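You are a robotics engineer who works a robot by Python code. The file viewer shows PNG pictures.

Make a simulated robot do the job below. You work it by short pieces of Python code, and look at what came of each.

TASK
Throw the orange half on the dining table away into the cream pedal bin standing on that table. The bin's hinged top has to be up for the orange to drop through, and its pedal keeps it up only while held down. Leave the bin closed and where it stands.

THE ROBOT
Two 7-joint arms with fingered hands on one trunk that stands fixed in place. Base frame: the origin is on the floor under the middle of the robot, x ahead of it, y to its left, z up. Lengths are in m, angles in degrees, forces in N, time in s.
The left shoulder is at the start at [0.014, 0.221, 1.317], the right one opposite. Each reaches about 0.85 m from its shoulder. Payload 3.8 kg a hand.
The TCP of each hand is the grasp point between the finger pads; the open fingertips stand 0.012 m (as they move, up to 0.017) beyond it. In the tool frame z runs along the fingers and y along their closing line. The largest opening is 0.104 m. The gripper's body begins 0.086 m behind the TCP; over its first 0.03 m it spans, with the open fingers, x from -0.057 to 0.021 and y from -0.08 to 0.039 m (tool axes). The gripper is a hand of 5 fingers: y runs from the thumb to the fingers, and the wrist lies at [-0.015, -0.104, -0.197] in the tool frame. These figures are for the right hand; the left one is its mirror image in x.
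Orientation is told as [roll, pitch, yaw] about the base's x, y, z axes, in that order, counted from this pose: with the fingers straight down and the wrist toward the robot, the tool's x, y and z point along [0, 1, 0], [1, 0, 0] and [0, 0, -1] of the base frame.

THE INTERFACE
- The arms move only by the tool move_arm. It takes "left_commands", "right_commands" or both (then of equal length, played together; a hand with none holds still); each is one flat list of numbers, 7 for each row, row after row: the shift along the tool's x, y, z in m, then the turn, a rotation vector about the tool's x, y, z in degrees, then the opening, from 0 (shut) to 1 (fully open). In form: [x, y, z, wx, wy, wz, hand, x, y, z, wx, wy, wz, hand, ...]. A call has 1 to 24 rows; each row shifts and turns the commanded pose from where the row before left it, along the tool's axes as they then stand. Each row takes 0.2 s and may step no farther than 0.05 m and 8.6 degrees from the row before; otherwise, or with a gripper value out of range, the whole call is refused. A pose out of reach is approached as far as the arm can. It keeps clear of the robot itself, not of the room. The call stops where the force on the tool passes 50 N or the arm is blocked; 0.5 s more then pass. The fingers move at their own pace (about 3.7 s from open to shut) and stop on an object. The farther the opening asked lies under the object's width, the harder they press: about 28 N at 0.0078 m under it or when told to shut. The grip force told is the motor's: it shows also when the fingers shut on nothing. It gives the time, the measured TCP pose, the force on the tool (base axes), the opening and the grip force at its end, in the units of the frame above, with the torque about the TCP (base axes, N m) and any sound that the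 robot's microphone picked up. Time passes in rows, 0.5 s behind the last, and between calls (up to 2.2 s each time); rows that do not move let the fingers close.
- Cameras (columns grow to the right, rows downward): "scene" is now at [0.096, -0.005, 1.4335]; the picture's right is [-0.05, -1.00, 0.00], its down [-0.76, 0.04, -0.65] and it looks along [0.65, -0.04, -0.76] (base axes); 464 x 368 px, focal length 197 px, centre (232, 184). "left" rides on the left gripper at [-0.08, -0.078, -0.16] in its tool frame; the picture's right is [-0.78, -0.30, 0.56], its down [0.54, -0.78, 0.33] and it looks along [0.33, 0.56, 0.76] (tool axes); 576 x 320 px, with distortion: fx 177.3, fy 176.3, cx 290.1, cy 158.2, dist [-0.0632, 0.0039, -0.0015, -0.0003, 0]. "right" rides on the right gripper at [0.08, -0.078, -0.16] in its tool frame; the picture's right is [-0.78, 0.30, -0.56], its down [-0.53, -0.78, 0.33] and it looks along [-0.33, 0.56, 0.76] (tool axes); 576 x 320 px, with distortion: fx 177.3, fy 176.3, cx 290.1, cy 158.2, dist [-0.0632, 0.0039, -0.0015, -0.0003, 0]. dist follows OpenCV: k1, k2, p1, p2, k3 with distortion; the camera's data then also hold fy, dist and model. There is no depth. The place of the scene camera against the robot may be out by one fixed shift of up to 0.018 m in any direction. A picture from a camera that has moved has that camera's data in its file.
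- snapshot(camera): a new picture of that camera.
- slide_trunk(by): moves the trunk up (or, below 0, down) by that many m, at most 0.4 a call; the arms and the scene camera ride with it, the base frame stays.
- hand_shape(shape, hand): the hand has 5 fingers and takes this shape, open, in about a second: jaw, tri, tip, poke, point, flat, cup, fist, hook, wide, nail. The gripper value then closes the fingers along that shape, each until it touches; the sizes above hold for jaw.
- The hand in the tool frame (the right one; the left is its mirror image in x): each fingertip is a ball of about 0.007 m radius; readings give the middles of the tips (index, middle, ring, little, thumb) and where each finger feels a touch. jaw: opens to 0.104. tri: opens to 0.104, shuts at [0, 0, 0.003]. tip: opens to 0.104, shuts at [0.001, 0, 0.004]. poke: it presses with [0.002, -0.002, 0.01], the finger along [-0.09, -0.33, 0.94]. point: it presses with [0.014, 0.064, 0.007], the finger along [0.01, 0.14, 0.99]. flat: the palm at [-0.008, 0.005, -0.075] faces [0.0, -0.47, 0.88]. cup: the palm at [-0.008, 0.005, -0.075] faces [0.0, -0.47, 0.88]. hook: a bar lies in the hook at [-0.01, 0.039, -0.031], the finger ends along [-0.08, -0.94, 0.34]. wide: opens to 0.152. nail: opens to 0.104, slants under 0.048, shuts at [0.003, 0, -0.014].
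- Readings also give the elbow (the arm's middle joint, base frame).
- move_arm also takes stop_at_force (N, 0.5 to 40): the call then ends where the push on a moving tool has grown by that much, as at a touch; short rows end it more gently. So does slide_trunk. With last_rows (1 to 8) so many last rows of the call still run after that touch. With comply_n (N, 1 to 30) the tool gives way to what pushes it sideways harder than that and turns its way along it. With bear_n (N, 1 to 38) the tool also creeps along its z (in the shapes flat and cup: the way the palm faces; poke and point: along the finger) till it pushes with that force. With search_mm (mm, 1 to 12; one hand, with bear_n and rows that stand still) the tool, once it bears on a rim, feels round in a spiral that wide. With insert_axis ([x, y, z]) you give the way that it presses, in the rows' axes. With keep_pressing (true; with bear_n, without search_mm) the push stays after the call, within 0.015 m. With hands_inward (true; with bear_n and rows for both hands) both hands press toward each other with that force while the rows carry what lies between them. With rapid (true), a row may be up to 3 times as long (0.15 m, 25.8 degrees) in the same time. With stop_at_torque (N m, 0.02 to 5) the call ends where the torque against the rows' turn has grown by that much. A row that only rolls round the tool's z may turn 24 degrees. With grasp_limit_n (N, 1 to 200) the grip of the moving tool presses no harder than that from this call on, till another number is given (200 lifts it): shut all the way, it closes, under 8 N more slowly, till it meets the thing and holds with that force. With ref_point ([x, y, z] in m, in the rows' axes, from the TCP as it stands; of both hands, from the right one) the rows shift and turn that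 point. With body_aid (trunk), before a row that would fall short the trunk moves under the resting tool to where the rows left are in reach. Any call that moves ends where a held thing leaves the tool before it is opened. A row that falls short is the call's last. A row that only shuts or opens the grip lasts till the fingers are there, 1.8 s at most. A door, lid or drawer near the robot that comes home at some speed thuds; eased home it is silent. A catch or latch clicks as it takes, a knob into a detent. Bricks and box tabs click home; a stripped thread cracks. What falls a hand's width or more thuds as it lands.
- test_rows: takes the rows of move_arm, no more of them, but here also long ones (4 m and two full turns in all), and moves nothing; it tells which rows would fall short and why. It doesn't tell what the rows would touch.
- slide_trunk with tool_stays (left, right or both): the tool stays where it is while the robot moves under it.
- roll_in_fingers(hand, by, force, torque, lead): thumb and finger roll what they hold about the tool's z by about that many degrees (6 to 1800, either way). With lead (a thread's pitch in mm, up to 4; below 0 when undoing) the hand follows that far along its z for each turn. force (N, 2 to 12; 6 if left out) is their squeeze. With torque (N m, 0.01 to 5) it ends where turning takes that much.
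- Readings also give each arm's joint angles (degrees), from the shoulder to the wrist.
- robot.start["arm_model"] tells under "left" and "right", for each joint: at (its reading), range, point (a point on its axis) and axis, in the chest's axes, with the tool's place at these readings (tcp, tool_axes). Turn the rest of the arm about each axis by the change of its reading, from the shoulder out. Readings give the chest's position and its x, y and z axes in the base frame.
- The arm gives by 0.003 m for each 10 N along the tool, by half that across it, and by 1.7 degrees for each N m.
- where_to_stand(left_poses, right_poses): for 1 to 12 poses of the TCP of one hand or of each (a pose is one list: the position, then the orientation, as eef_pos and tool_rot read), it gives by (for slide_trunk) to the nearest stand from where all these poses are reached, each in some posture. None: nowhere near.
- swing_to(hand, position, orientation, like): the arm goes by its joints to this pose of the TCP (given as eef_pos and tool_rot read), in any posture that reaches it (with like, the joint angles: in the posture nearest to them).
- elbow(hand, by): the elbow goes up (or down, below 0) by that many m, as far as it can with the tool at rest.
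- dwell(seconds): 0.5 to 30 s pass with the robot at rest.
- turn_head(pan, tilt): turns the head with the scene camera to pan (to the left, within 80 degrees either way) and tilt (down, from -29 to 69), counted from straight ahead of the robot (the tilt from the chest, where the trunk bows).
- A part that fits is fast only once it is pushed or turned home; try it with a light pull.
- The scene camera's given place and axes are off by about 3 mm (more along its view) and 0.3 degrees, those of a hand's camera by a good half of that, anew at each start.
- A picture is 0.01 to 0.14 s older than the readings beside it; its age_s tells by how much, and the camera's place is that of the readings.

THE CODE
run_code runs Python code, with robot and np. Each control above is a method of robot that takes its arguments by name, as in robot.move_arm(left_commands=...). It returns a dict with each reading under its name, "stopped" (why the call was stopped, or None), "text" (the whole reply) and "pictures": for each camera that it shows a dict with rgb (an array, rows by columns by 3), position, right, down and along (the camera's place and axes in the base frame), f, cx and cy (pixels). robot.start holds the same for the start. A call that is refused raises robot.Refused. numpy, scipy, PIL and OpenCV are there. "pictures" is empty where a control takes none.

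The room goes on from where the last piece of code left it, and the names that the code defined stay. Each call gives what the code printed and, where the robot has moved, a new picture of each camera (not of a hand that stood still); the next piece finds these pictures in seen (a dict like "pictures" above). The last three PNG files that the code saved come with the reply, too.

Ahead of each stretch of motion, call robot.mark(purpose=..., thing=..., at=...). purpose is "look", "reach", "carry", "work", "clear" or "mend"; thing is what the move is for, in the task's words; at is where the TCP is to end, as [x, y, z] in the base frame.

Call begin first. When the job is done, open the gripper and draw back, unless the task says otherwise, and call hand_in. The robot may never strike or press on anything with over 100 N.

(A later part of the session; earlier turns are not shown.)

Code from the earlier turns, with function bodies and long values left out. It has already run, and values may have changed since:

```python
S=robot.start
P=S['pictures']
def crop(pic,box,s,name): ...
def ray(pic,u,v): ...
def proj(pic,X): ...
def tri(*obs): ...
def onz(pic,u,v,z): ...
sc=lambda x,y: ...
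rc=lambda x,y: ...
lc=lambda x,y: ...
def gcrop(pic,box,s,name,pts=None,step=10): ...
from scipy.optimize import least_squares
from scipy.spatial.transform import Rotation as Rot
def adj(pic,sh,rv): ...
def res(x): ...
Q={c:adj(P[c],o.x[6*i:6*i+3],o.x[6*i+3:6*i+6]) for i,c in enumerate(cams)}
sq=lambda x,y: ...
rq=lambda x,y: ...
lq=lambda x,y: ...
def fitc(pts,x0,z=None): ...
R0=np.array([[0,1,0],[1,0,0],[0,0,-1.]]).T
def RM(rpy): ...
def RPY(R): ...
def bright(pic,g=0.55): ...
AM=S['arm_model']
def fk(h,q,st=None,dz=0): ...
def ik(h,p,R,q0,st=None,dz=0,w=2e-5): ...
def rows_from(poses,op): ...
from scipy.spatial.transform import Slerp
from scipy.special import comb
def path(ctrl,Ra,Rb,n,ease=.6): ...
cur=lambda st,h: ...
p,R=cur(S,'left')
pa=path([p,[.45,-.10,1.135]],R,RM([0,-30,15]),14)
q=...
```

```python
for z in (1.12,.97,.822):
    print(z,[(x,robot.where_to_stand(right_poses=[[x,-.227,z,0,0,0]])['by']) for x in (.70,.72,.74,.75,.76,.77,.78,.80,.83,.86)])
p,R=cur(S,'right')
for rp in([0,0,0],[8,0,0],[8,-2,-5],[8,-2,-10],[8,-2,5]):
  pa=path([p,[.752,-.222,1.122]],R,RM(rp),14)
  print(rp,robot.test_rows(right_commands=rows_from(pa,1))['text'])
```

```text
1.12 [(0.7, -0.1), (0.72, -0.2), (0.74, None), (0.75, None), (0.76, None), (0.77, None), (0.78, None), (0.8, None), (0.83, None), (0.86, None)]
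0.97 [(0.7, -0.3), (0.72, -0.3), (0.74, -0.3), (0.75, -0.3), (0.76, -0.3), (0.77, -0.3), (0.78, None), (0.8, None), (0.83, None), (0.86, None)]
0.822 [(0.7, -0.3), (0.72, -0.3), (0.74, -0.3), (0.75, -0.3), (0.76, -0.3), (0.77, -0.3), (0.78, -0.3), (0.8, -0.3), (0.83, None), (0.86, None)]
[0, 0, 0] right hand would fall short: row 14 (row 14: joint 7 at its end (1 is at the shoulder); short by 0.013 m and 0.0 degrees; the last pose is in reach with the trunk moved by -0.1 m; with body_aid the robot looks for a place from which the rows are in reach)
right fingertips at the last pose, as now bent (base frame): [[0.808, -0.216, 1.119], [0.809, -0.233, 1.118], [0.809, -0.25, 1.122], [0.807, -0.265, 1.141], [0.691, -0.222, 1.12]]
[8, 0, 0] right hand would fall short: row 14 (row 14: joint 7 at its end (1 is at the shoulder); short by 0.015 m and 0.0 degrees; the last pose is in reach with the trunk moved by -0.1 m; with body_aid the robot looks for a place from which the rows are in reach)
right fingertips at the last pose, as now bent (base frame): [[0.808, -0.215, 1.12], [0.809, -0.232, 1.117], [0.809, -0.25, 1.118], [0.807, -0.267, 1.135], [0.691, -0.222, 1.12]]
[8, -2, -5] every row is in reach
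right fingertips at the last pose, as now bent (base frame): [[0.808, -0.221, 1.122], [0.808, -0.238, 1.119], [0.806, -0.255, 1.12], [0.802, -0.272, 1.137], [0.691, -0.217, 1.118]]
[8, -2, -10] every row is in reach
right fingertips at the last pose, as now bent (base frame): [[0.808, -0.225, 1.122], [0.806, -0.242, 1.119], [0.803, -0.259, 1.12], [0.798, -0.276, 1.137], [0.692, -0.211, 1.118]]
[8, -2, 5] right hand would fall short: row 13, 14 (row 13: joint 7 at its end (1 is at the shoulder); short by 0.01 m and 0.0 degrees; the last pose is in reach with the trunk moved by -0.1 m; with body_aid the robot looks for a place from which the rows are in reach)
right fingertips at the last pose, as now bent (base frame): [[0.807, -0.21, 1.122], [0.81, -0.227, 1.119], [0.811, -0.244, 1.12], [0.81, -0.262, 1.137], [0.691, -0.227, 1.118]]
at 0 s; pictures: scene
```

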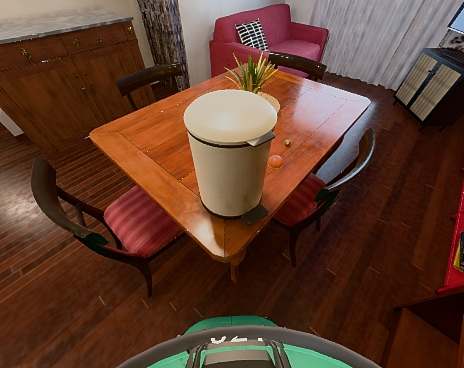

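```python
def show(r,hs=('left','right')):
    print('stopped',r['stopped'],'t',r.get('time'))
    for h in hs:
        print(h,{k[len(h)+1:]:v for k,v in r.items() if k.startswith(h+'_')})
    print({k:v for k,v in r.items() if not k.startswith(('left_','right_')) and k not in('text','pictures','stopped','time')})
p,R=cur(S,'right'); pr=path([p,[.70,-.28,1.25]],R,RM([6,-2,0]),10)
p,R=cur(S,'left'); pl=path([p,[.49,.18,1.39]],R,RM([0,-12,0]),10)
kw=dict(right_commands=rows_from(pr,1),left_commands=rows_from(pl,1))
t=robot.test_rows(**kw)['text'];print(t)
if t.startswith('every'):
    robot.mark(purpose='reach',thing='orange half',at=[.70,-.28,1.25])
    r=robot.move_arm(**kw);show(r)
```

```text
every row is in reach
left fingertips at the last pose, as now bent (base frame): [[0.547, 0.174, 1.4], [0.548, 0.191, 1.399], [0.548, 0.208, 1.404], [0.541, 0.223, 1.422], [0.432, 0.18, 1.377]]
right fingertips at the last pose, as now bent (base frame): [[0.756, -0.273, 1.25], [0.757, -0.29, 1.247], [0.757, -0.308, 1.249], [0.755, -0.325, 1.267], [0.639, -0.28, 1.246]]
stopped None t 2.6
left {'eef_pos': [0.4902, 0.1801, 1.3904], 'tool_rot': [-0.1, -12.1, -0.1], 'ft_force': [0.3, -0.6, -0.1], 'ft_torque': [-0.01, 0.0, -0.02], 'grip_width': 0.1038, 'grasp_force': 0.2, 'shape': 'jaw', 'fingertips': [[-0.0058, 0.0582, 0.0032], [0.0111, 0.0599, 0.005], [0.0287, 0.0595, -0.0005], [0.0431, 0.0569, -0.0195], [0.0001, -0.0584, 0.0024]], 'joint angles': [104.2, 51.1, -62.6, 108.1, 69.0, -94.9, 50.8], 'elbow': [0.2078, 0.4307, 1.3765]}
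right {'eef_pos': [0.6972, -0.2801, 1.25], 'tool_rot': [5.8, -1.8, 0.0], 'ft_force': [0.0, -0.7, 0.0], 'ft_torque': [-0.01, -0.02, 0.03], 'grip_width': 0.1036, 'grasp_force': 0.0, 'shape': 'jaw', 'fingertips': [[0.0056, 0.0584, 0.0033], [-0.0106, 0.0588, 0.0044], [-0.0281, 0.059, 0.0001], [-0.0422, 0.057, -0.0197], [0.0006, -0.0598, 0.0021]], 'joint angles': [92.2, 31.5, -63.4, 46.4, -111.6, 71.2, -166.4], 'elbow': [0.2749, -0.3517, 1.3336]}
{"left joints allow a turn about the tool's z of": [130.0, -120.0], "right joints allow a turn about the tool's z of": [50.0, 0.0], 'trunk travel left (down, up)': [-0.387, 0.069], 'chest position': [-0.025, 0.0006, 1.3175], 'chest axes': [[0.9999, 0.0, -0.0141], [0.0, 1.0, 0.0], [0.0141, 0.0, 0.9999]], 'head pan, tilt': [-3.1, 48.7]}
at 3 s; pictures: scene, right, left
```

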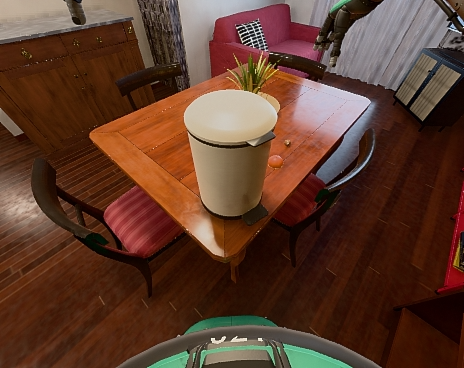

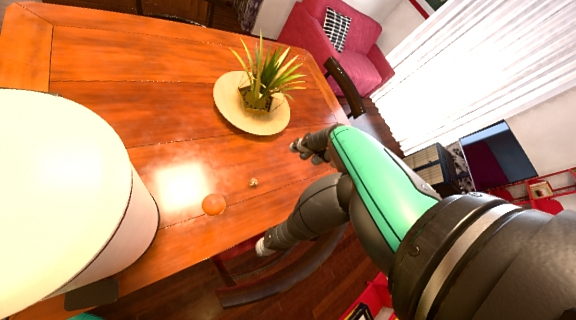

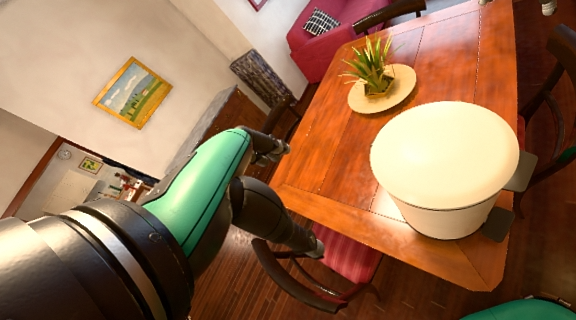

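```python
P1=dict(seen)
robot.mark(purpose='reach',thing='orange half',at=[.70,-.28,.95])
r=robot.slide_trunk(by=-.3);show(r)
```

```text
stopped None t 7.0
left {'eef_pos': [0.4877, 0.178, 1.0929], 'tool_rot': [0.0, -12.3, 0.1], 'ft_force': [0.4, 0.0, 0.1], 'ft_torque': [0.01, -0.02, -0.01], 'grip_width': 0.1038, 'grasp_force': 0.0, 'shape': 'jaw', 'fingertips': [[-0.0058, 0.0582, 0.0032], [0.0111, 0.0599, 0.005], [0.0287, 0.0595, -0.0005], [0.0431, 0.0569, -0.0195], [0.0001, -0.0584, 0.0024]], 'joint angles': [115.9, 47.5, -39.9, 119.1, 70.9, -115.3, 54.6], 'elbow': [0.3147, 0.4256, 1.0262]}
right {'eef_pos': [0.6966, -0.2784, 0.9542], 'tool_rot': [5.9, -2.2, -0.2], 'ft_force': [-0.1, -0.3, -0.6], 'ft_torque': [0.01, -0.03, -0.01], 'grip_width': 0.1036, 'grasp_force': 0.1, 'shape': 'jaw', 'fingertips': [[0.0056, 0.0584, 0.0033], [-0.0106, 0.0588, 0.0044], [-0.0281, 0.059, 0.0001], [-0.0422, 0.057, -0.0197], [0.0006, -0.0598, 0.0021]], 'joint angles': [108.0, 49.8, -59.5, 80.5, -110.4, 80.8, -151.8], 'elbow': [0.3178, -0.4292, 0.9909]}
{'trunk travel left (down, up)': [-0.087, 0.369], 'chest position': [0.0685, -0.0003, 0.9992], 'chest axes': [[0.9382, 0.0, -0.346], [0.0, 1.0, 0.0], [0.346, 0.0, 0.9382]], 'head pan, tilt': [-3.1, 48.7]}
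at 7 s; pictures: scene, right, left
```

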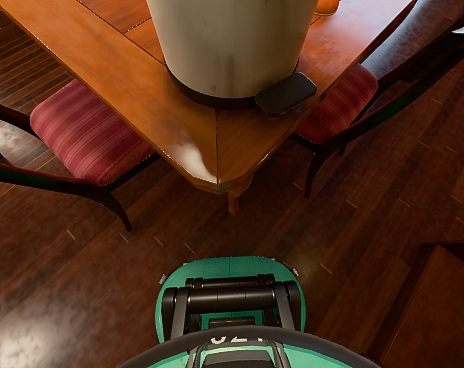

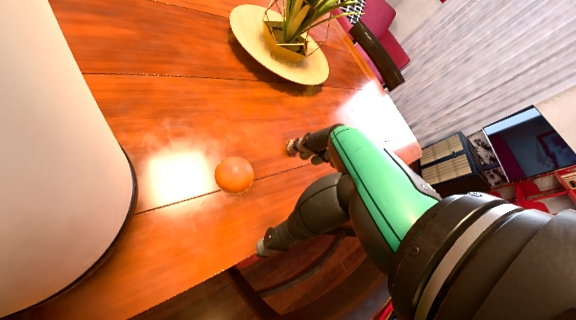

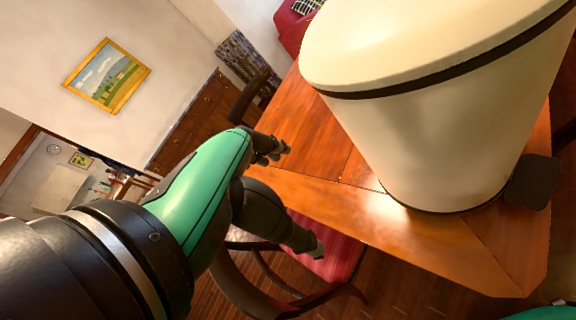

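```python
P2=dict(seen);r2=r
print(P2['scene']['position'],P2['right']['position'])
th=np.linspace(0,2*np.pi,24,endpoint=False)
circ=lambda c,rad,z:np.c_[c[0]+rad*np.cos(th),c[1]+rad*np.sin(th),z+0*th]
pts=np.r_[circ((.752,-.227),.037,.811),[[.752,-.227,.848]]]
gcrop(P2['right'],(205,145,265,205),16,'a.png',pts)
gcrop(P1['right'],(194,185,234,225),24,'b.png',pts)
gcrop(bright(P2['scene']),(240,0,350,130),9,'c.png',np.r_[pts,[[0.4173,-0.0682,0.846],[0.4642,-0.1455,0.8454]]])
```

```text
[ 0.2233 -0.005   1.0683] [ 0.6134 -0.216   1.1173]
at 7 s; pictures: a.png, b.png, c.png
```

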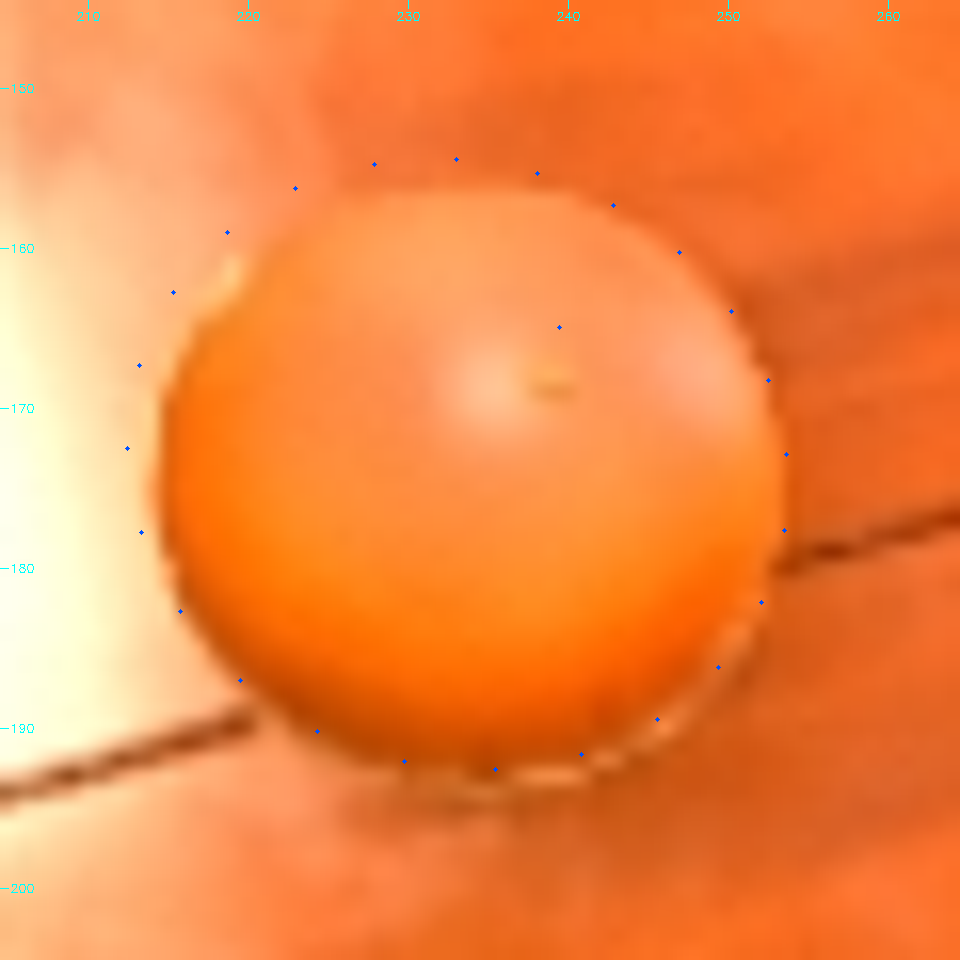

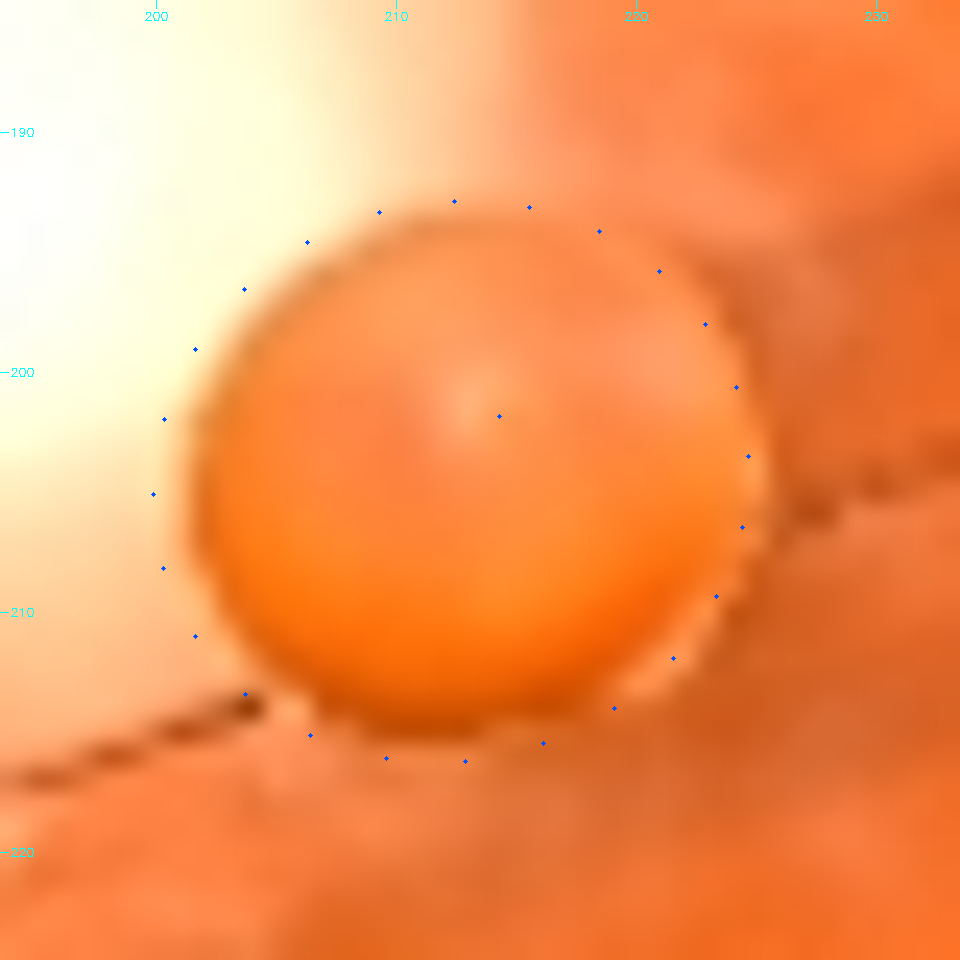

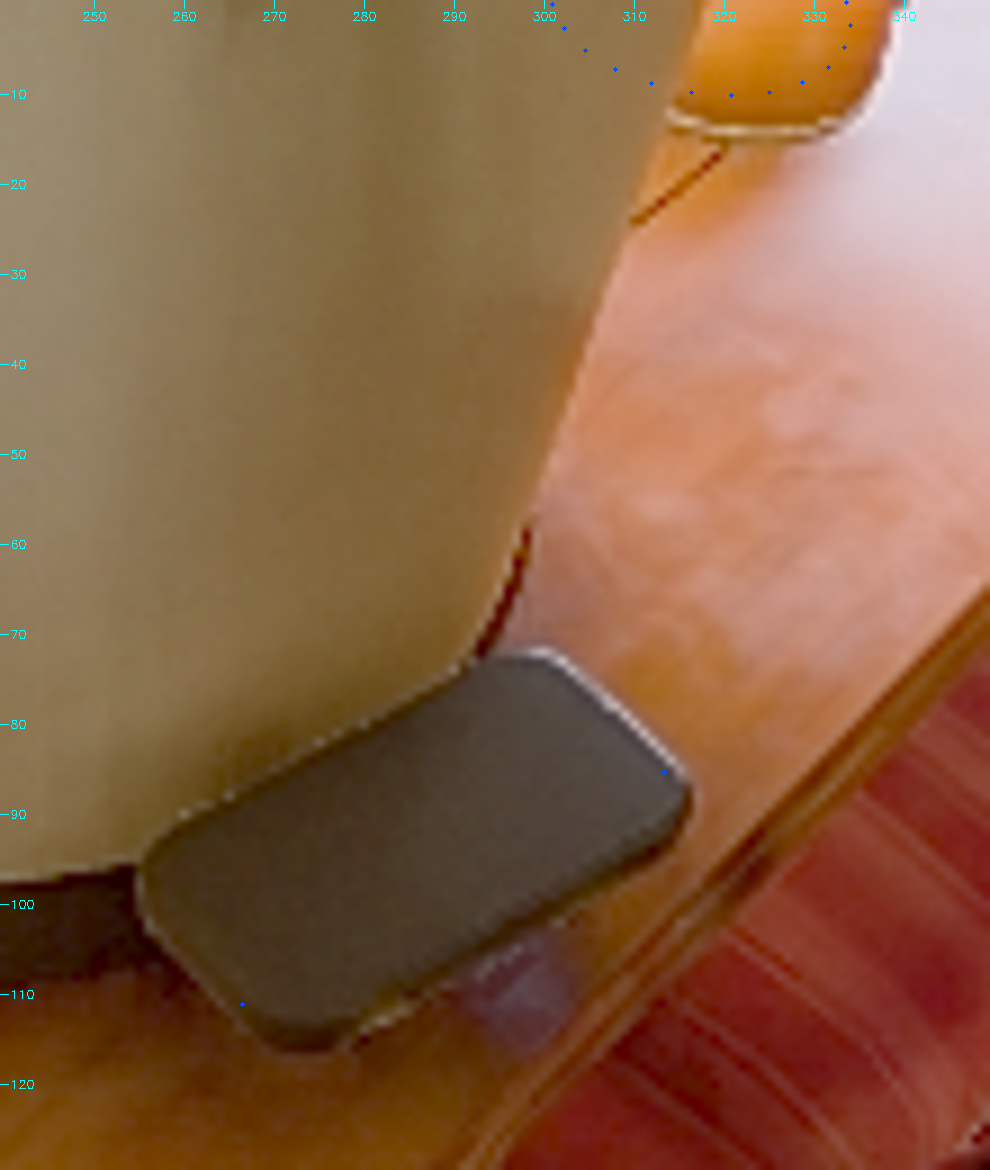

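```python
f2=lambda x,y:(P2['right'],205+x/16-.5,145+y/16-.5)
f1=lambda x,y:(P1['right'],194+x/24-.5,185+y/24-.5)
sil=[f2(*a) for a in[(155,480),(180,600),(255,705),(380,775),(500,795),(620,765),(720,680),(775,570),(788,470),(750,345),(680,255),(570,195),(450,186),(340,203),(235,270),(178,360)]]
sil+=[f1(*a) for a in[(192,500),(215,610),(275,700),(420,745),(560,725),(660,685),(740,590),(772,480),(745,345),(670,255),(490,212),(350,255),(235,345)]]
f0=lambda x,y:(P['right'],210+x/18-.5,125+y/18-.5)
sil+=[f0(*a) for a in[(150,435),(190,350),(300,311),(400,340),(452,430),(430,530),(385,570),(300,578),(200,525)]]
def sres(x):
    out=[]
    for ob in sil:
        p,d=ray(*ob);s=np.array([1,1,x[3]/x[4]]);p=(p-x[:3])*s;d=d*s;d/=np.linalg.norm(d)
        c=p-d*(p@d)
        if c[2]<0:c=p-d*p[2]/d[2]
        out.append((np.linalg.norm(c)-x[3])/np.linalg.norm(p)*177)
    out+=list(proj(P2['right'],x[:3]+[0,0,x[4]])[0]-f2(552,380)[1:])
    return out
o=least_squares(sres,[.752,-.227,.811,.036,.033]);print(o.x.round(4),np.round(o.fun,1))
for z in(.805,.811,.817):
    o=least_squares(lambda y:sres(np.r_[y[:2],z,y[2:]]),[.752,-.227,.036,.033]);print(z,o.x.round(4),o.cost)
BC=np.array([.587,-.018])
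p,R=cur(r,'right')
for rp in([6,-1,0],[6,-1,5],[6,-1,10]):
    Rg=RM(rp);pa=path([p,[.735,-.25,.92],[.75,-.226,.89],[.75,-.225,.822]],R,Rg,10)
    print(rp,robot.test_rows(right_commands=rows_from(pa,1))['text'])
    print([round(np.linalg.norm((a+b@[.08,-.078,-.16])[:2]-BC)-.124,3) for a,b in pa])
```

```text
[ 0.7566 -0.2297  0.7959  0.0373  0.0269] [-0.2  0.1  0.3  0.4  0.6  0.4  0.  -0.2 -0.2 -0.2 -0.  -0.1 -0.4 -0.1
 -0.  -0.2 -0.3 -0.2  0.1 -0.3 -0.4  0.   0.1  0.2  0.2  0.2 -0.3 -0.5
 -0.2  1.1  1.1  0.6  0.3 -0.5 -1.  -0.8 -0.6  0.1 -0.8  0.8]
0.805 [ 0.7532 -0.2294  0.0366  0.0236] 4.636161063211404
0.811 [ 0.7512 -0.2292  0.0361  0.0209] 5.197136938270601
0.817 [ 0.7494 -0.2291  0.0357  0.0174] 5.830450618521474
[6, -1, 0] every row is in reach
right fingertips at the last pose, as now bent (base frame): [[0.809, -0.219, 0.816], [0.81, -0.236, 0.813], [0.81, -0.254, 0.816], [0.808, -0.271, 0.833], [0.692, -0.226, 0.815]]
[np.float64(0.075), np.float64(0.071), np.float64(0.066), np.float64(0.06), np.float64(0.055), np.float64(0.05), np.float64(0.046), np.float64(0.044), np.float64(0.042), np.float64(0.042), np.float64(0.042)]
[6, -1, 5] every row is in reach
right fingertips at the last pose, as now bent (base frame): [[0.808, -0.215, 0.816], [0.81, -0.231, 0.813], [0.812, -0.248, 0.816], [0.811, -0.265, 0.833], [0.692, -0.231, 0.815]]
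[np.float64(0.075), np.float64(0.071), np.float64(0.067), np.float64(0.062), np.float64(0.056), np.float64(0.052), np.float64(0.049), np.float64(0.047), np.float64(0.046), np.float64(0.046), np.float64(0.046)]
[6, -1, 10] every row is in reach
right fingertips at the last pose, as now bent (base frame): [[0.807, -0.209, 0.816], [0.811, -0.226, 0.813], [0.814, -0.243, 0.816], [0.814, -0.26, 0.833], [0.693, -0.236, 0.815]]
[np.float64(0.075), np.float64(0.072), np.float64(0.068), np.float64(0.063), np.float64(0.058), np.float64(0.054), np.float64(0.052), np.float64(0.05), np.float64(0.05), np.float64(0.05), np.float64(0.051)]
at 7 s; pictures: scene
```

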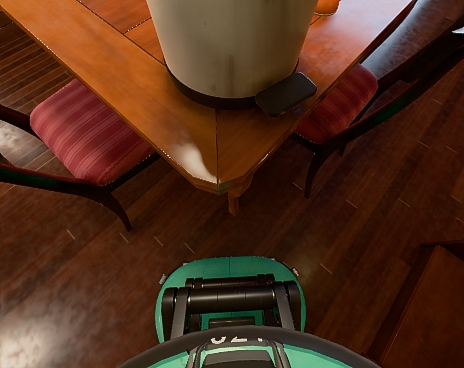

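```python
Rg=RM([4,-1.5,8])
p,R=cur(r,'right')
pa=path([p,[.735,-.25,.92],[.752,-.226,.89],[.752,-.225,.85]],R,Rg,8)
robot.mark(purpose='reach',thing='orange half',at=[.752,-.225,.825])
r=robot.move_arm(right_commands=rows_from(pa,1));show(r,['right'])
P3=r['pictures']
pts=np.r_[circ((.7512,-.2292),.0361,.811)]
c=proj(P3['right'],[.752,-.229,.815])[0].astype(int);print(c)
gcrop(P3['right'],(c[0]-60,c[1]-60,c[0]+60,c[1]+70),8,'a.png',pts)
```

```text
stopped None t 9.0
right {'eef_pos': [0.7526, -0.2254, 0.8451], 'tool_rot': [4.0, -1.2, 7.9], 'ft_force': [-0.3, 0.3, -0.3], 'ft_torque': [0.02, -0.01, 0.0], 'grip_width': 0.1036, 'grasp_force': 0.2, 'shape': 'jaw', 'fingertips': [[0.0056, 0.0584, 0.0033], [-0.0106, 0.0588, 0.0044], [-0.0281, 0.059, 0.0001], [-0.0422, 0.057, -0.0197], [0.0006, -0.0598, 0.0021]], 'joint angles': [101.0, 38.9, -64.2, 68.7, -113.2, 68.2, -159.9], 'elbow': [0.349, -0.3849, 0.9592]}
{"right joints allow a turn about the tool's z of": [90.0, 0.0], 'trunk travel left (down, up)': [-0.087, 0.369], 'chest position': [0.0714, -0.0002, 0.9981], 'chest axes': [[0.9378, 0.0, -0.3473], [0.0, 1.0, -0.0001], [0.3473, 0.0001, 0.9378]], 'head pan, tilt': [-3.1, 48.7]}
Traceback (most recent call last):
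  File "code13", line 9, in <module>
    c=proj(P3['right'],[.752,-.229,.815])[0].astype(int);print(c)
           ~~^^^^^^^^^
KeyError: 'right'
at 9 s; pictures: scene, right
```

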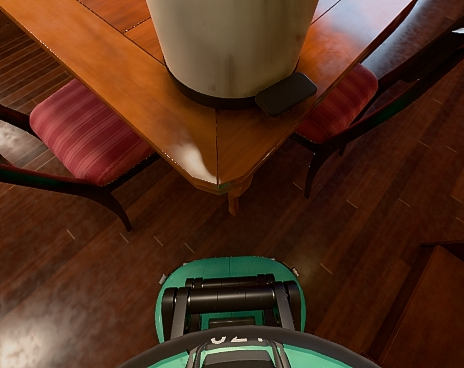

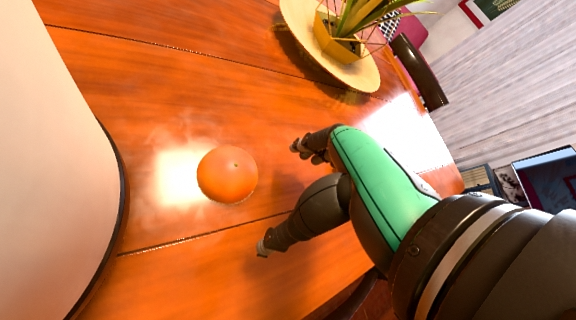

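```python
P3=dict(seen);print(r['text'])
pts=np.r_[circ((.7512,-.2292),.0361,.811),circ(BC,.124,.811)]
gcrop(P3['right'],(187,135,267,215),12,'a.png')
gcrop(P3['right'],(0,0,400,320),3,'b.png',pts,20)
gcrop(P2['right'],(0,0,400,320),3,'c.png',pts,20)
print(onz(P3['right'],227,175,.815))
```

```text
time: 9.0
left_eef_pos: [0.4903, 0.1805, 1.0906]
left_tool_rot: [0.0, -12.2, 0.1]
left_ft_force: [1.1, -0.4, 0.0]
left_ft_torque: [0.0, -0.04, -0.01]
left_grip_width: 0.1038
left_grasp_force: 0.1
left_shape: jaw
left_fingertips: [[-0.0058, 0.0582, 0.0032], [0.0111, 0.0599, 0.005], [0.0287, 0.0595, -0.0005], [0.0431, 0.0569, -0.0195], [0.0001, -0.0584, 0.0024]]
left_joint angles: [115.8, 47.5, -39.9, 119.1, 70.8, -115.2, 54.6]
left_elbow: [0.3147, 0.4256, 1.0262]
right_eef_pos: [0.7526, -0.2254, 0.8451]
right_tool_rot: [4.0, -1.2, 7.9]
right_ft_force: [-0.3, 0.3, -0.3]
right_ft_torque: [0.02, -0.01, 0.0]
right_grip_width: 0.1036
right_grasp_force: 0.2
right_shape: jaw
right_fingertips: [[0.0056, 0.0584, 0.0033], [-0.0106, 0.0588, 0.0044], [-0.0281, 0.059, 0.0001], [-0.0422, 0.057, -0.0197], [0.0006, -0.0598, 0.0021]]
right_joint angles: [101.0, 38.9, -64.2, 68.7, -113.2, 68.2, -159.9]
right_elbow: [0.349, -0.3849, 0.9592]
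right joints allow a turn about the tool's z of: [90.0, 0.0]
trunk travel left (down, up): [-0.087, 0.369]
chest position: [0.0714, -0.0002, 0.9981]
chest axes: [[0.9378, 0.0, -0.3473], [0.0, 1.0, -0.0001], [0.3473, 0.0001, 0.9378]]
head pan, tilt: [-3.1, 48.7]
Traceback (most recent call last):
  File "code14", line 5, in <module>
    gcrop(P3['right'],(0,0,400,320),3,'b.png',pts,20)
    ~~~~~^^^^^^^^^^^^^^^^^^^^^^^^^^^^^^^^^^^^^^^^^^^^
  File "code3", line 10, in gcrop
    cv2.circle(im,(int((u+.5-box[0])*s),int((v+.5-box[1])*s)),2,(0,80,255),-1)
    ~~~~~~~~~~^^^^^^^^^^^^^^^^^^^^^^^^^^^^^^^^^^^^^^^^^^^^^^^^^^^^^^^^^^^^^^^^
cv2.error: OpenCV(4.12.0) :-1: error: (-5:Bad argument) in function 'circle'
> Overload resolution failed:
>  - Can't parse 'center'. Sequence item with index 0 has a wrong type
>  - Can't parse 'center'. Sequence item with index 0 has a wrong type
at 9 s; pictures: a.png
```

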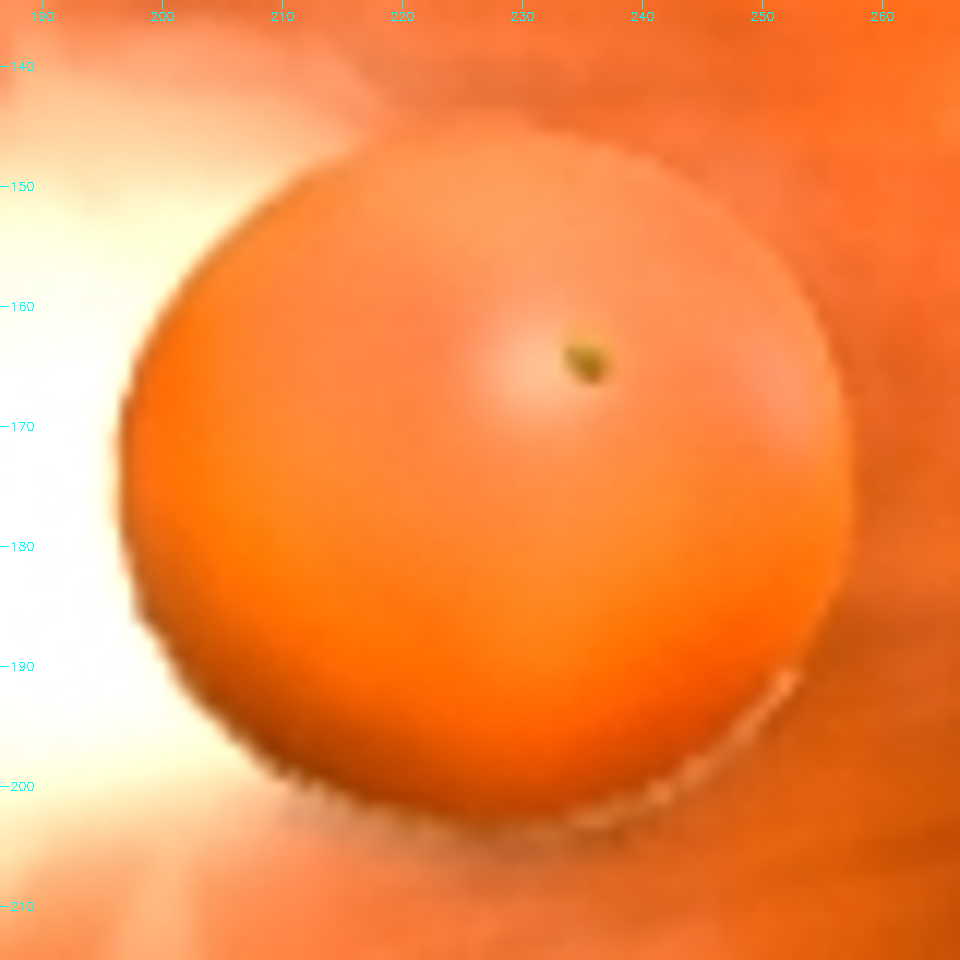

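```python
f3=lambda x,y:(P3['right'],187+x/12-.5,135+y/12-.5)
sil3=[f3(*a) for a in[(116,450),(135,605),(200,710),(290,783),(400,822),(500,833),(600,822),(700,778),(790,690),(845,570),(855,480),(825,340),(750,230),(640,158),(490,125),(350,155),(240,230),(155,335)]]
def dome(x,sil):
    out=[]
    for ob in sil:
        p,d=ray(*ob);s=np.array([1,1,x[3]/x[4]]);p=(p-x[:3])*s;d=d*s;d/=np.linalg.norm(d)
        c=p-d*(p@d)
        if c[2]<0:c=p-d*p[2]/d[2]
        out.append((np.linalg.norm(c)-x[3])/np.linalg.norm(p)*177)
    return out
for z in(.8,.805,.811,.817):
    o=least_squares(lambda y:dome(np.r_[y[:2],z,y[2:]],sil3)+list(proj(P3['right'],[y[0],y[1],z+y[3]])[0]-f3(588,360)[1:]),[.75,-.19,.036,.03]);print(z,o.x.round(4),o.cost)
for z in(.8,.805,.811,.817):
    a=onz(P3['right'],120,255.5,z);b=onz(P3['right'],288,212,z);n=np.cross([0,0,1],b-a);n/=np.linalg.norm(n)
    print(z,a,b,[(round((onz(*ob,z)-a)@n,4)) for ob in(f2(0,793),f2(240,725),f2(800,562),f2(950,520),f1(50,775),f1(820,515))])
sn=robot.snapshot(camera='right')['pictures']['right']
gcrop(sn,(0,0,400,320),3,'b.png',circ((.7512,-.2292),.0361,.811),20)
```

```text
0.8 [ 0.7481 -0.1656  0.0357  0.0338] 0.5405424229868204
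0.805 [ 0.746  -0.1656  0.0348  0.033 ] 0.5405424229872511
0.811 [ 0.7436 -0.1657  0.0338  0.032 ] 0.5405424229879204
0.817 [ 0.7411 -0.1658  0.0328  0.0311] 0.5405424229855522
0.8 [ 0.6316 -0.1365  0.8   ] [ 0.7534 -0.2566  0.8   ] [np.float64(-0.0003), np.float64(-0.0004), np.float64(-0.0005), np.float64(-0.0008), np.float64(0.0014), np.float64(0.0008)]
0.805 [ 0.6324 -0.1372  0.805 ] [ 0.7512 -0.2545  0.805 ] [np.float64(-0.0014), np.float64(-0.0015), np.float64(-0.0016), np.float64(-0.0019), np.float64(0.0008), np.float64(0.0003)]
0.811 [ 0.6333 -0.1382  0.811 ] [ 0.7486 -0.2519  0.811 ] [np.float64(-0.0027), np.float64(-0.0028), np.float64(-0.0029), np.float64(-0.0032), np.float64(0.0001), np.float64(-0.0005)]
0.817 [ 0.6342 -0.1391  0.817 ] [ 0.746  -0.2494  0.817 ] [np.float64(-0.0039), np.float64(-0.0041), np.float64(-0.0042), np.float64(-0.0044), np.float64(-0.0005), np.float64(-0.001)]
at 9 s; pictures: b.png
```

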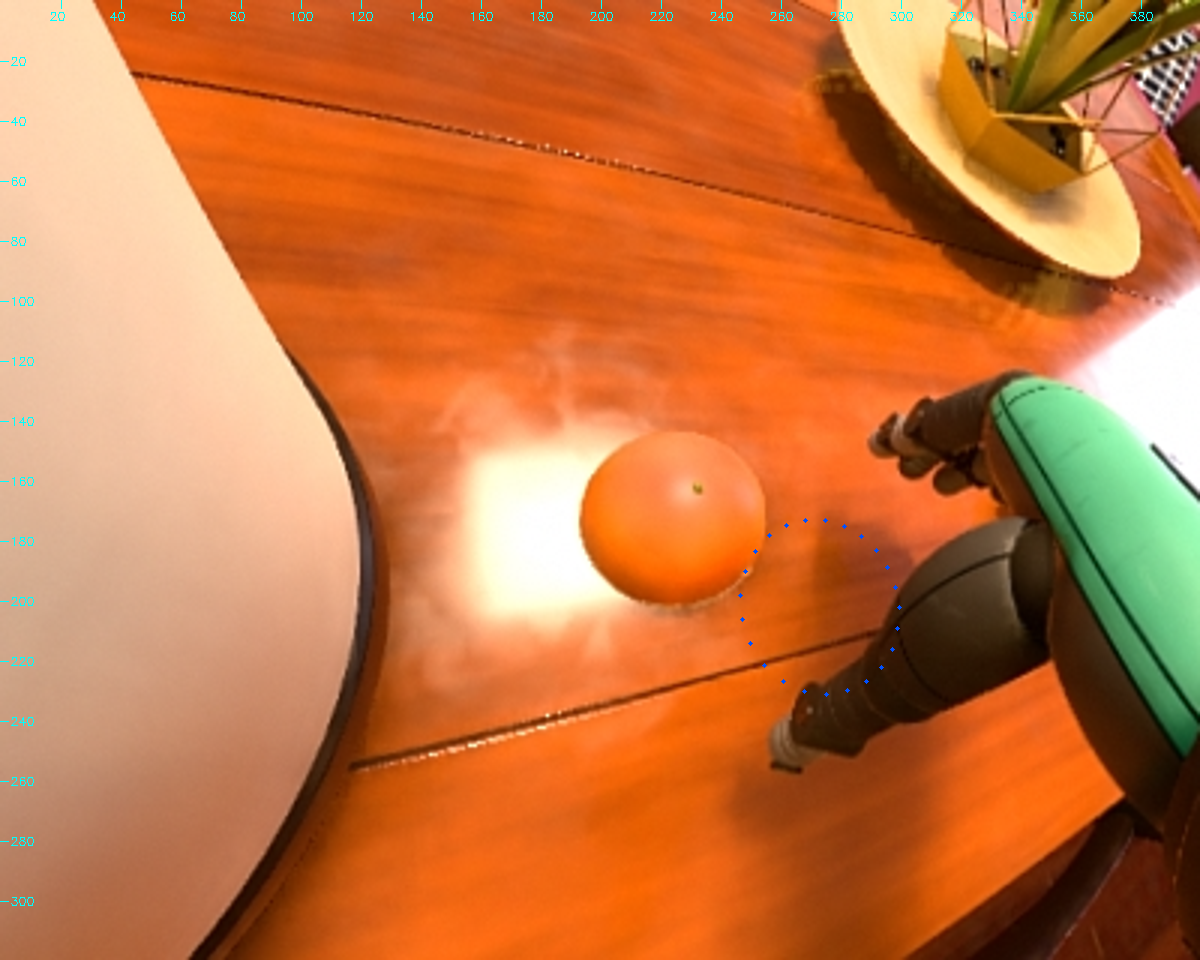

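```python
print(sn['position'],P3['right']['position'],sn['age_s'])
for z in(.8,.805,.811):
    print('stem',onz(sn,698/3-.5,489/3-.5,z+.033),onz(*f3(588,360),z+.033))
    print('base',fitc([(sn,x/3-.5,y/3-.5) for x,y in[(300,358),(340,420),(366,490),(375,580),(365,680),(330,775),(280,865),(215,950)]],[.587,-.018,.124],z)[0])
q0=np.array(r['right_joint angles'])
tips=np.array([[0.0056,0.041,0.0083],[-0.0106,0.042,0.0094],[-0.0281,0.04,0.005],[-0.0422,0.04,-0.012],[0.0006,-0.042,0.007]])
OC=np.array([.746,-.1657])
for ro in(10,15,20,25):
  for yaw in(10,15,20,25,30):
    Rg=RM([ro,-ro/4,yaw]);pg=np.r_[OC,.823];pg[:2]-=(Rg@[-.008,0,.007])[:2]
    q,e=ik('right',pg,Rg,q0,r);J=fk('right',q,r)[2]
    print(ro,yaw,pg.round(3),'cam',round(np.linalg.norm((pg+Rg@[.08,-.078,-.16])[:2]-BC)-.124,3),q.round(),round(e,4),J[3].round(2),J[5].round(2),(tips@Rg.T)[:,2].round(4))
```

```text
[ 0.6627 -0.1683  1.0093] [ 0.6628 -0.1683  1.0093] 0.105
stem [ 0.7479 -0.1612  0.833 ] [ 0.7484 -0.1652  0.833 ]
base [ 0.5796 -0.0031  0.1361]
stem [ 0.7454 -0.1614  0.838 ] [ 0.7459 -0.1653  0.838 ]
base [ 0.5816 -0.007   0.1328]
stem [ 0.7425 -0.1616  0.844 ] [ 0.743  -0.1654  0.844 ]
base [ 0.584  -0.0117  0.1289]
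10 10 [ 0.744 -0.159  0.823] cam -0.0 [  97.   37.  -64.   73. -113.   64. -154.] 0.0 [ 0.36 -0.37  0.94] [ 0.64 -0.23  1.01] [-0.0054 -0.0093 -0.008   0.0062 -0.0086]
10 15 [ 0.744 -0.159  0.823] cam 0.006 [  97.   36.  -63.   71. -109.   63. -162.] 0.0 [ 0.36 -0.37  0.94] [ 0.65 -0.24  1.01] [-0.0054 -0.0093 -0.008   0.0062 -0.0086]
10 20 [ 0.743 -0.16   0.823] cam 0.012 [  97.   35.  -62.   68. -105.   64. -169.] 0.0 [ 0.36 -0.37  0.94] [ 0.65 -0.24  1.01] [-0.0054 -0.0093 -0.008   0.0062 -0.0086]
10 25 [ 0.743 -0.16   0.823] cam 0.019 [ 109.   40.  -83.   70.  -90.   54. -170.] 0.0148 [ 0.35 -0.38  0.98] [ 0.65 -0.24  1.01] [-0.0054 -0.0093 -0.008   0.0062 -0.0086]
10 30 [ 0.742 -0.16   0.823] cam 0.027 [ 110.   41.  -85.   74.  -90.   53. -170.] 0.0348 [ 0.35 -0.39  0.99] [ 0.64 -0.24  1.01] [-0.0054 -0.0093 -0.008   0.0062 -0.0086]
15 10 [ 0.744 -0.16   0.823] cam 0.014 [  95.   38.  -62.   73. -109.   61. -155.] 0.0 [ 0.35 -0.38  0.93] [ 0.64 -0.24  1.  ] [-0.0039 -0.0091 -0.0095  0.0033 -0.0093]
15 15 [ 0.744 -0.16   0.823] cam 0.02 [  95.   37.  -60.   70. -105.   61. -163.] 0.0 [ 0.35 -0.38  0.93] [ 0.65 -0.25  1.  ] [-0.0039 -0.0091 -0.0095  0.0033 -0.0093]
15 20 [ 0.743 -0.16   0.823] cam 0.028 [ 104.   39.  -75.   68.  -90.   55. -170.] 0.0017 [ 0.35 -0.38  0.96] [ 0.66 -0.26  1.  ] [-0.0039 -0.0091 -0.0095  0.0033 -0.0093]
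15 25 [ 0.743 -0.161  0.823] cam 0.035 [ 104.   41.  -77.   71.  -90.   55. -170.] 0.022 [ 0.35 -0.39  0.97] [ 0.65 -0.25  1.  ] [-0.0039 -0.0091 -0.0095  0.0033 -0.0093]
15 30 [ 0.743 -0.161  0.823] cam 0.044 [ 105.   42.  -78.   74.  -90.   54. -170.] 0.0424 [ 0.35 -0.39  0.97] [ 0.64 -0.25  1.  ] [-0.0039 -0.0091 -0.0095  0.0033 -0.0093]
20 10 [ 0.744 -0.161  0.823] cam 0.028 [  92.   39.  -59.   73. -105.   58. -157.] 0.0 [ 0.34 -0.39  0.92] [ 0.64 -0.26  0.99] [-0.0023 -0.0088 -0.0108  0.0003 -0.01  ]
20 15 [ 0.744 -0.161  0.823] cam 0.036 [  92.   38.  -58.   70. -101.   59. -166.] 0.0 [ 0.35 -0.38  0.92] [ 0.65 -0.27  0.99] [-0.0023 -0.0088 -0.0108  0.0003 -0.01  ]
20 20 [ 0.743 -0.161  0.823] cam 0.044 [  99.   40.  -69.   69.  -90.   55. -170.] 0.0089 [ 0.35 -0.39  0.95] [ 0.65 -0.27  0.99] [-0.0023 -0.0088 -0.0108  0.0003 -0.01  ]
20 25 [ 0.743 -0.161  0.823] cam 0.052 [  99.   41.  -70.   72.  -90.   55. -170.] 0.0295 [ 0.34 -0.39  0.95] [ 0.64 -0.27  1.  ] [-0.0023 -0.0088 -0.0108  0.0003 -0.01  ]
20 30 [ 0.743 -0.162  0.823] cam 0.06 [ 100.   42.  -70.   74.  -90.   56. -170.] 0.0503 [ 0.34 -0.4   0.95] [ 0.64 -0.26  1.  ] [-0.0023 -0.0088 -0.0108  0.0003 -0.01  ]
25 10 [ 0.744 -0.162  0.823] cam 0.043 [  90.   40.  -57.   73. -101.   55. -159.] 0.0 [ 0.34 -0.39  0.92] [ 0.64 -0.28  0.98] [-0.0007 -0.0083 -0.012  -0.0026 -0.0106]
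25 15 [ 0.744 -0.162  0.823] cam 0.051 [  90.   38.  -55.   69.  -96.   58. -168.] 0.0 [ 0.34 -0.38  0.92] [ 0.65 -0.29  0.98] [-0.0007 -0.0083 -0.012  -0.0026 -0.0106]
25 20 [ 0.744 -0.162  0.823] cam 0.06 [  94.   41.  -63.   70.  -90.   55. -170.] 0.0167 [ 0.34 -0.39  0.93] [ 0.65 -0.28  0.99] [-0.0007 -0.0083 -0.012  -0.0026 -0.0106]
25 25 [ 0.743 -0.162  0.823] cam 0.069 [  94.   41.  -63.   72.  -90.   56. -170.] 0.0374 [ 0.34 -0.39  0.93] [ 0.64 -0.28  0.99] [-0.0007 -0.0083 -0.012  -0.0026 -0.0106]
25 30 [ 0.743 -0.163  0.823] cam 0.077 [  94.   42.  -63.   74.  -90.   57. -170.] 0.0583 [ 0.34 -0.4   0.93] [ 0.64 -0.27  0.99] [-0.0007 -0.0083 -0.012  -0.0026 -0.0106]
at 9 s; pictures: none, as the robot has not moved
```

```python
robot.mark(purpose='look',thing='pedal bin and orange half',at=r['right_eef_pos'])
r=robot.turn_head(pan=-15,tilt=0);show(r,['right'])
sn2=robot.snapshot(camera='right')['pictures']['right']
gcrop(sn2,(177,135,267,215),10,'a.png',np.r_[circ((.7425,-.1616),.0338,.811),[[.7425,-.1616,.844]]])
s2=robot.snapshot(camera='scene')['pictures']['scene']
gcrop(bright(s2,.8),(0,0,464,368),3,'b.png',[sn2['position']],20)
```

```text
stopped None t 10.7
right {'eef_pos': [0.7525, -0.2256, 0.845], 'tool_rot': [4.0, -1.2, 7.9], 'ft_force': [-0.4, -1.5, 0.0], 'ft_torque': [0.0, -0.01, 0.02], 'grip_width': 0.1036, 'grasp_force': 0.0, 'shape': 'jaw', 'fingertips': [[0.0056, 0.0584, 0.0033], [-0.0106, 0.0588, 0.0044], [-0.0281, 0.059, 0.0001], [-0.0422, 0.057, -0.0197], [0.0006, -0.0598, 0.0021]], 'joint angles': [101.0, 38.9, -64.2, 68.7, -113.2, 68.2, -159.9], 'elbow': [0.349, -0.3849, 0.9592]}
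{'trunk travel left (down, up)': [-0.087, 0.369], 'chest position': [0.0714, -0.0003, 0.9981], 'chest axes': [[0.9378, 0.0, -0.3472], [0.0, 1.0, 0.0], [0.3472, 0.0, 0.9378]], 'head pan, tilt': [-15.1, 0.0]}
at 11 s; pictures: scene, a.png, b.png
```

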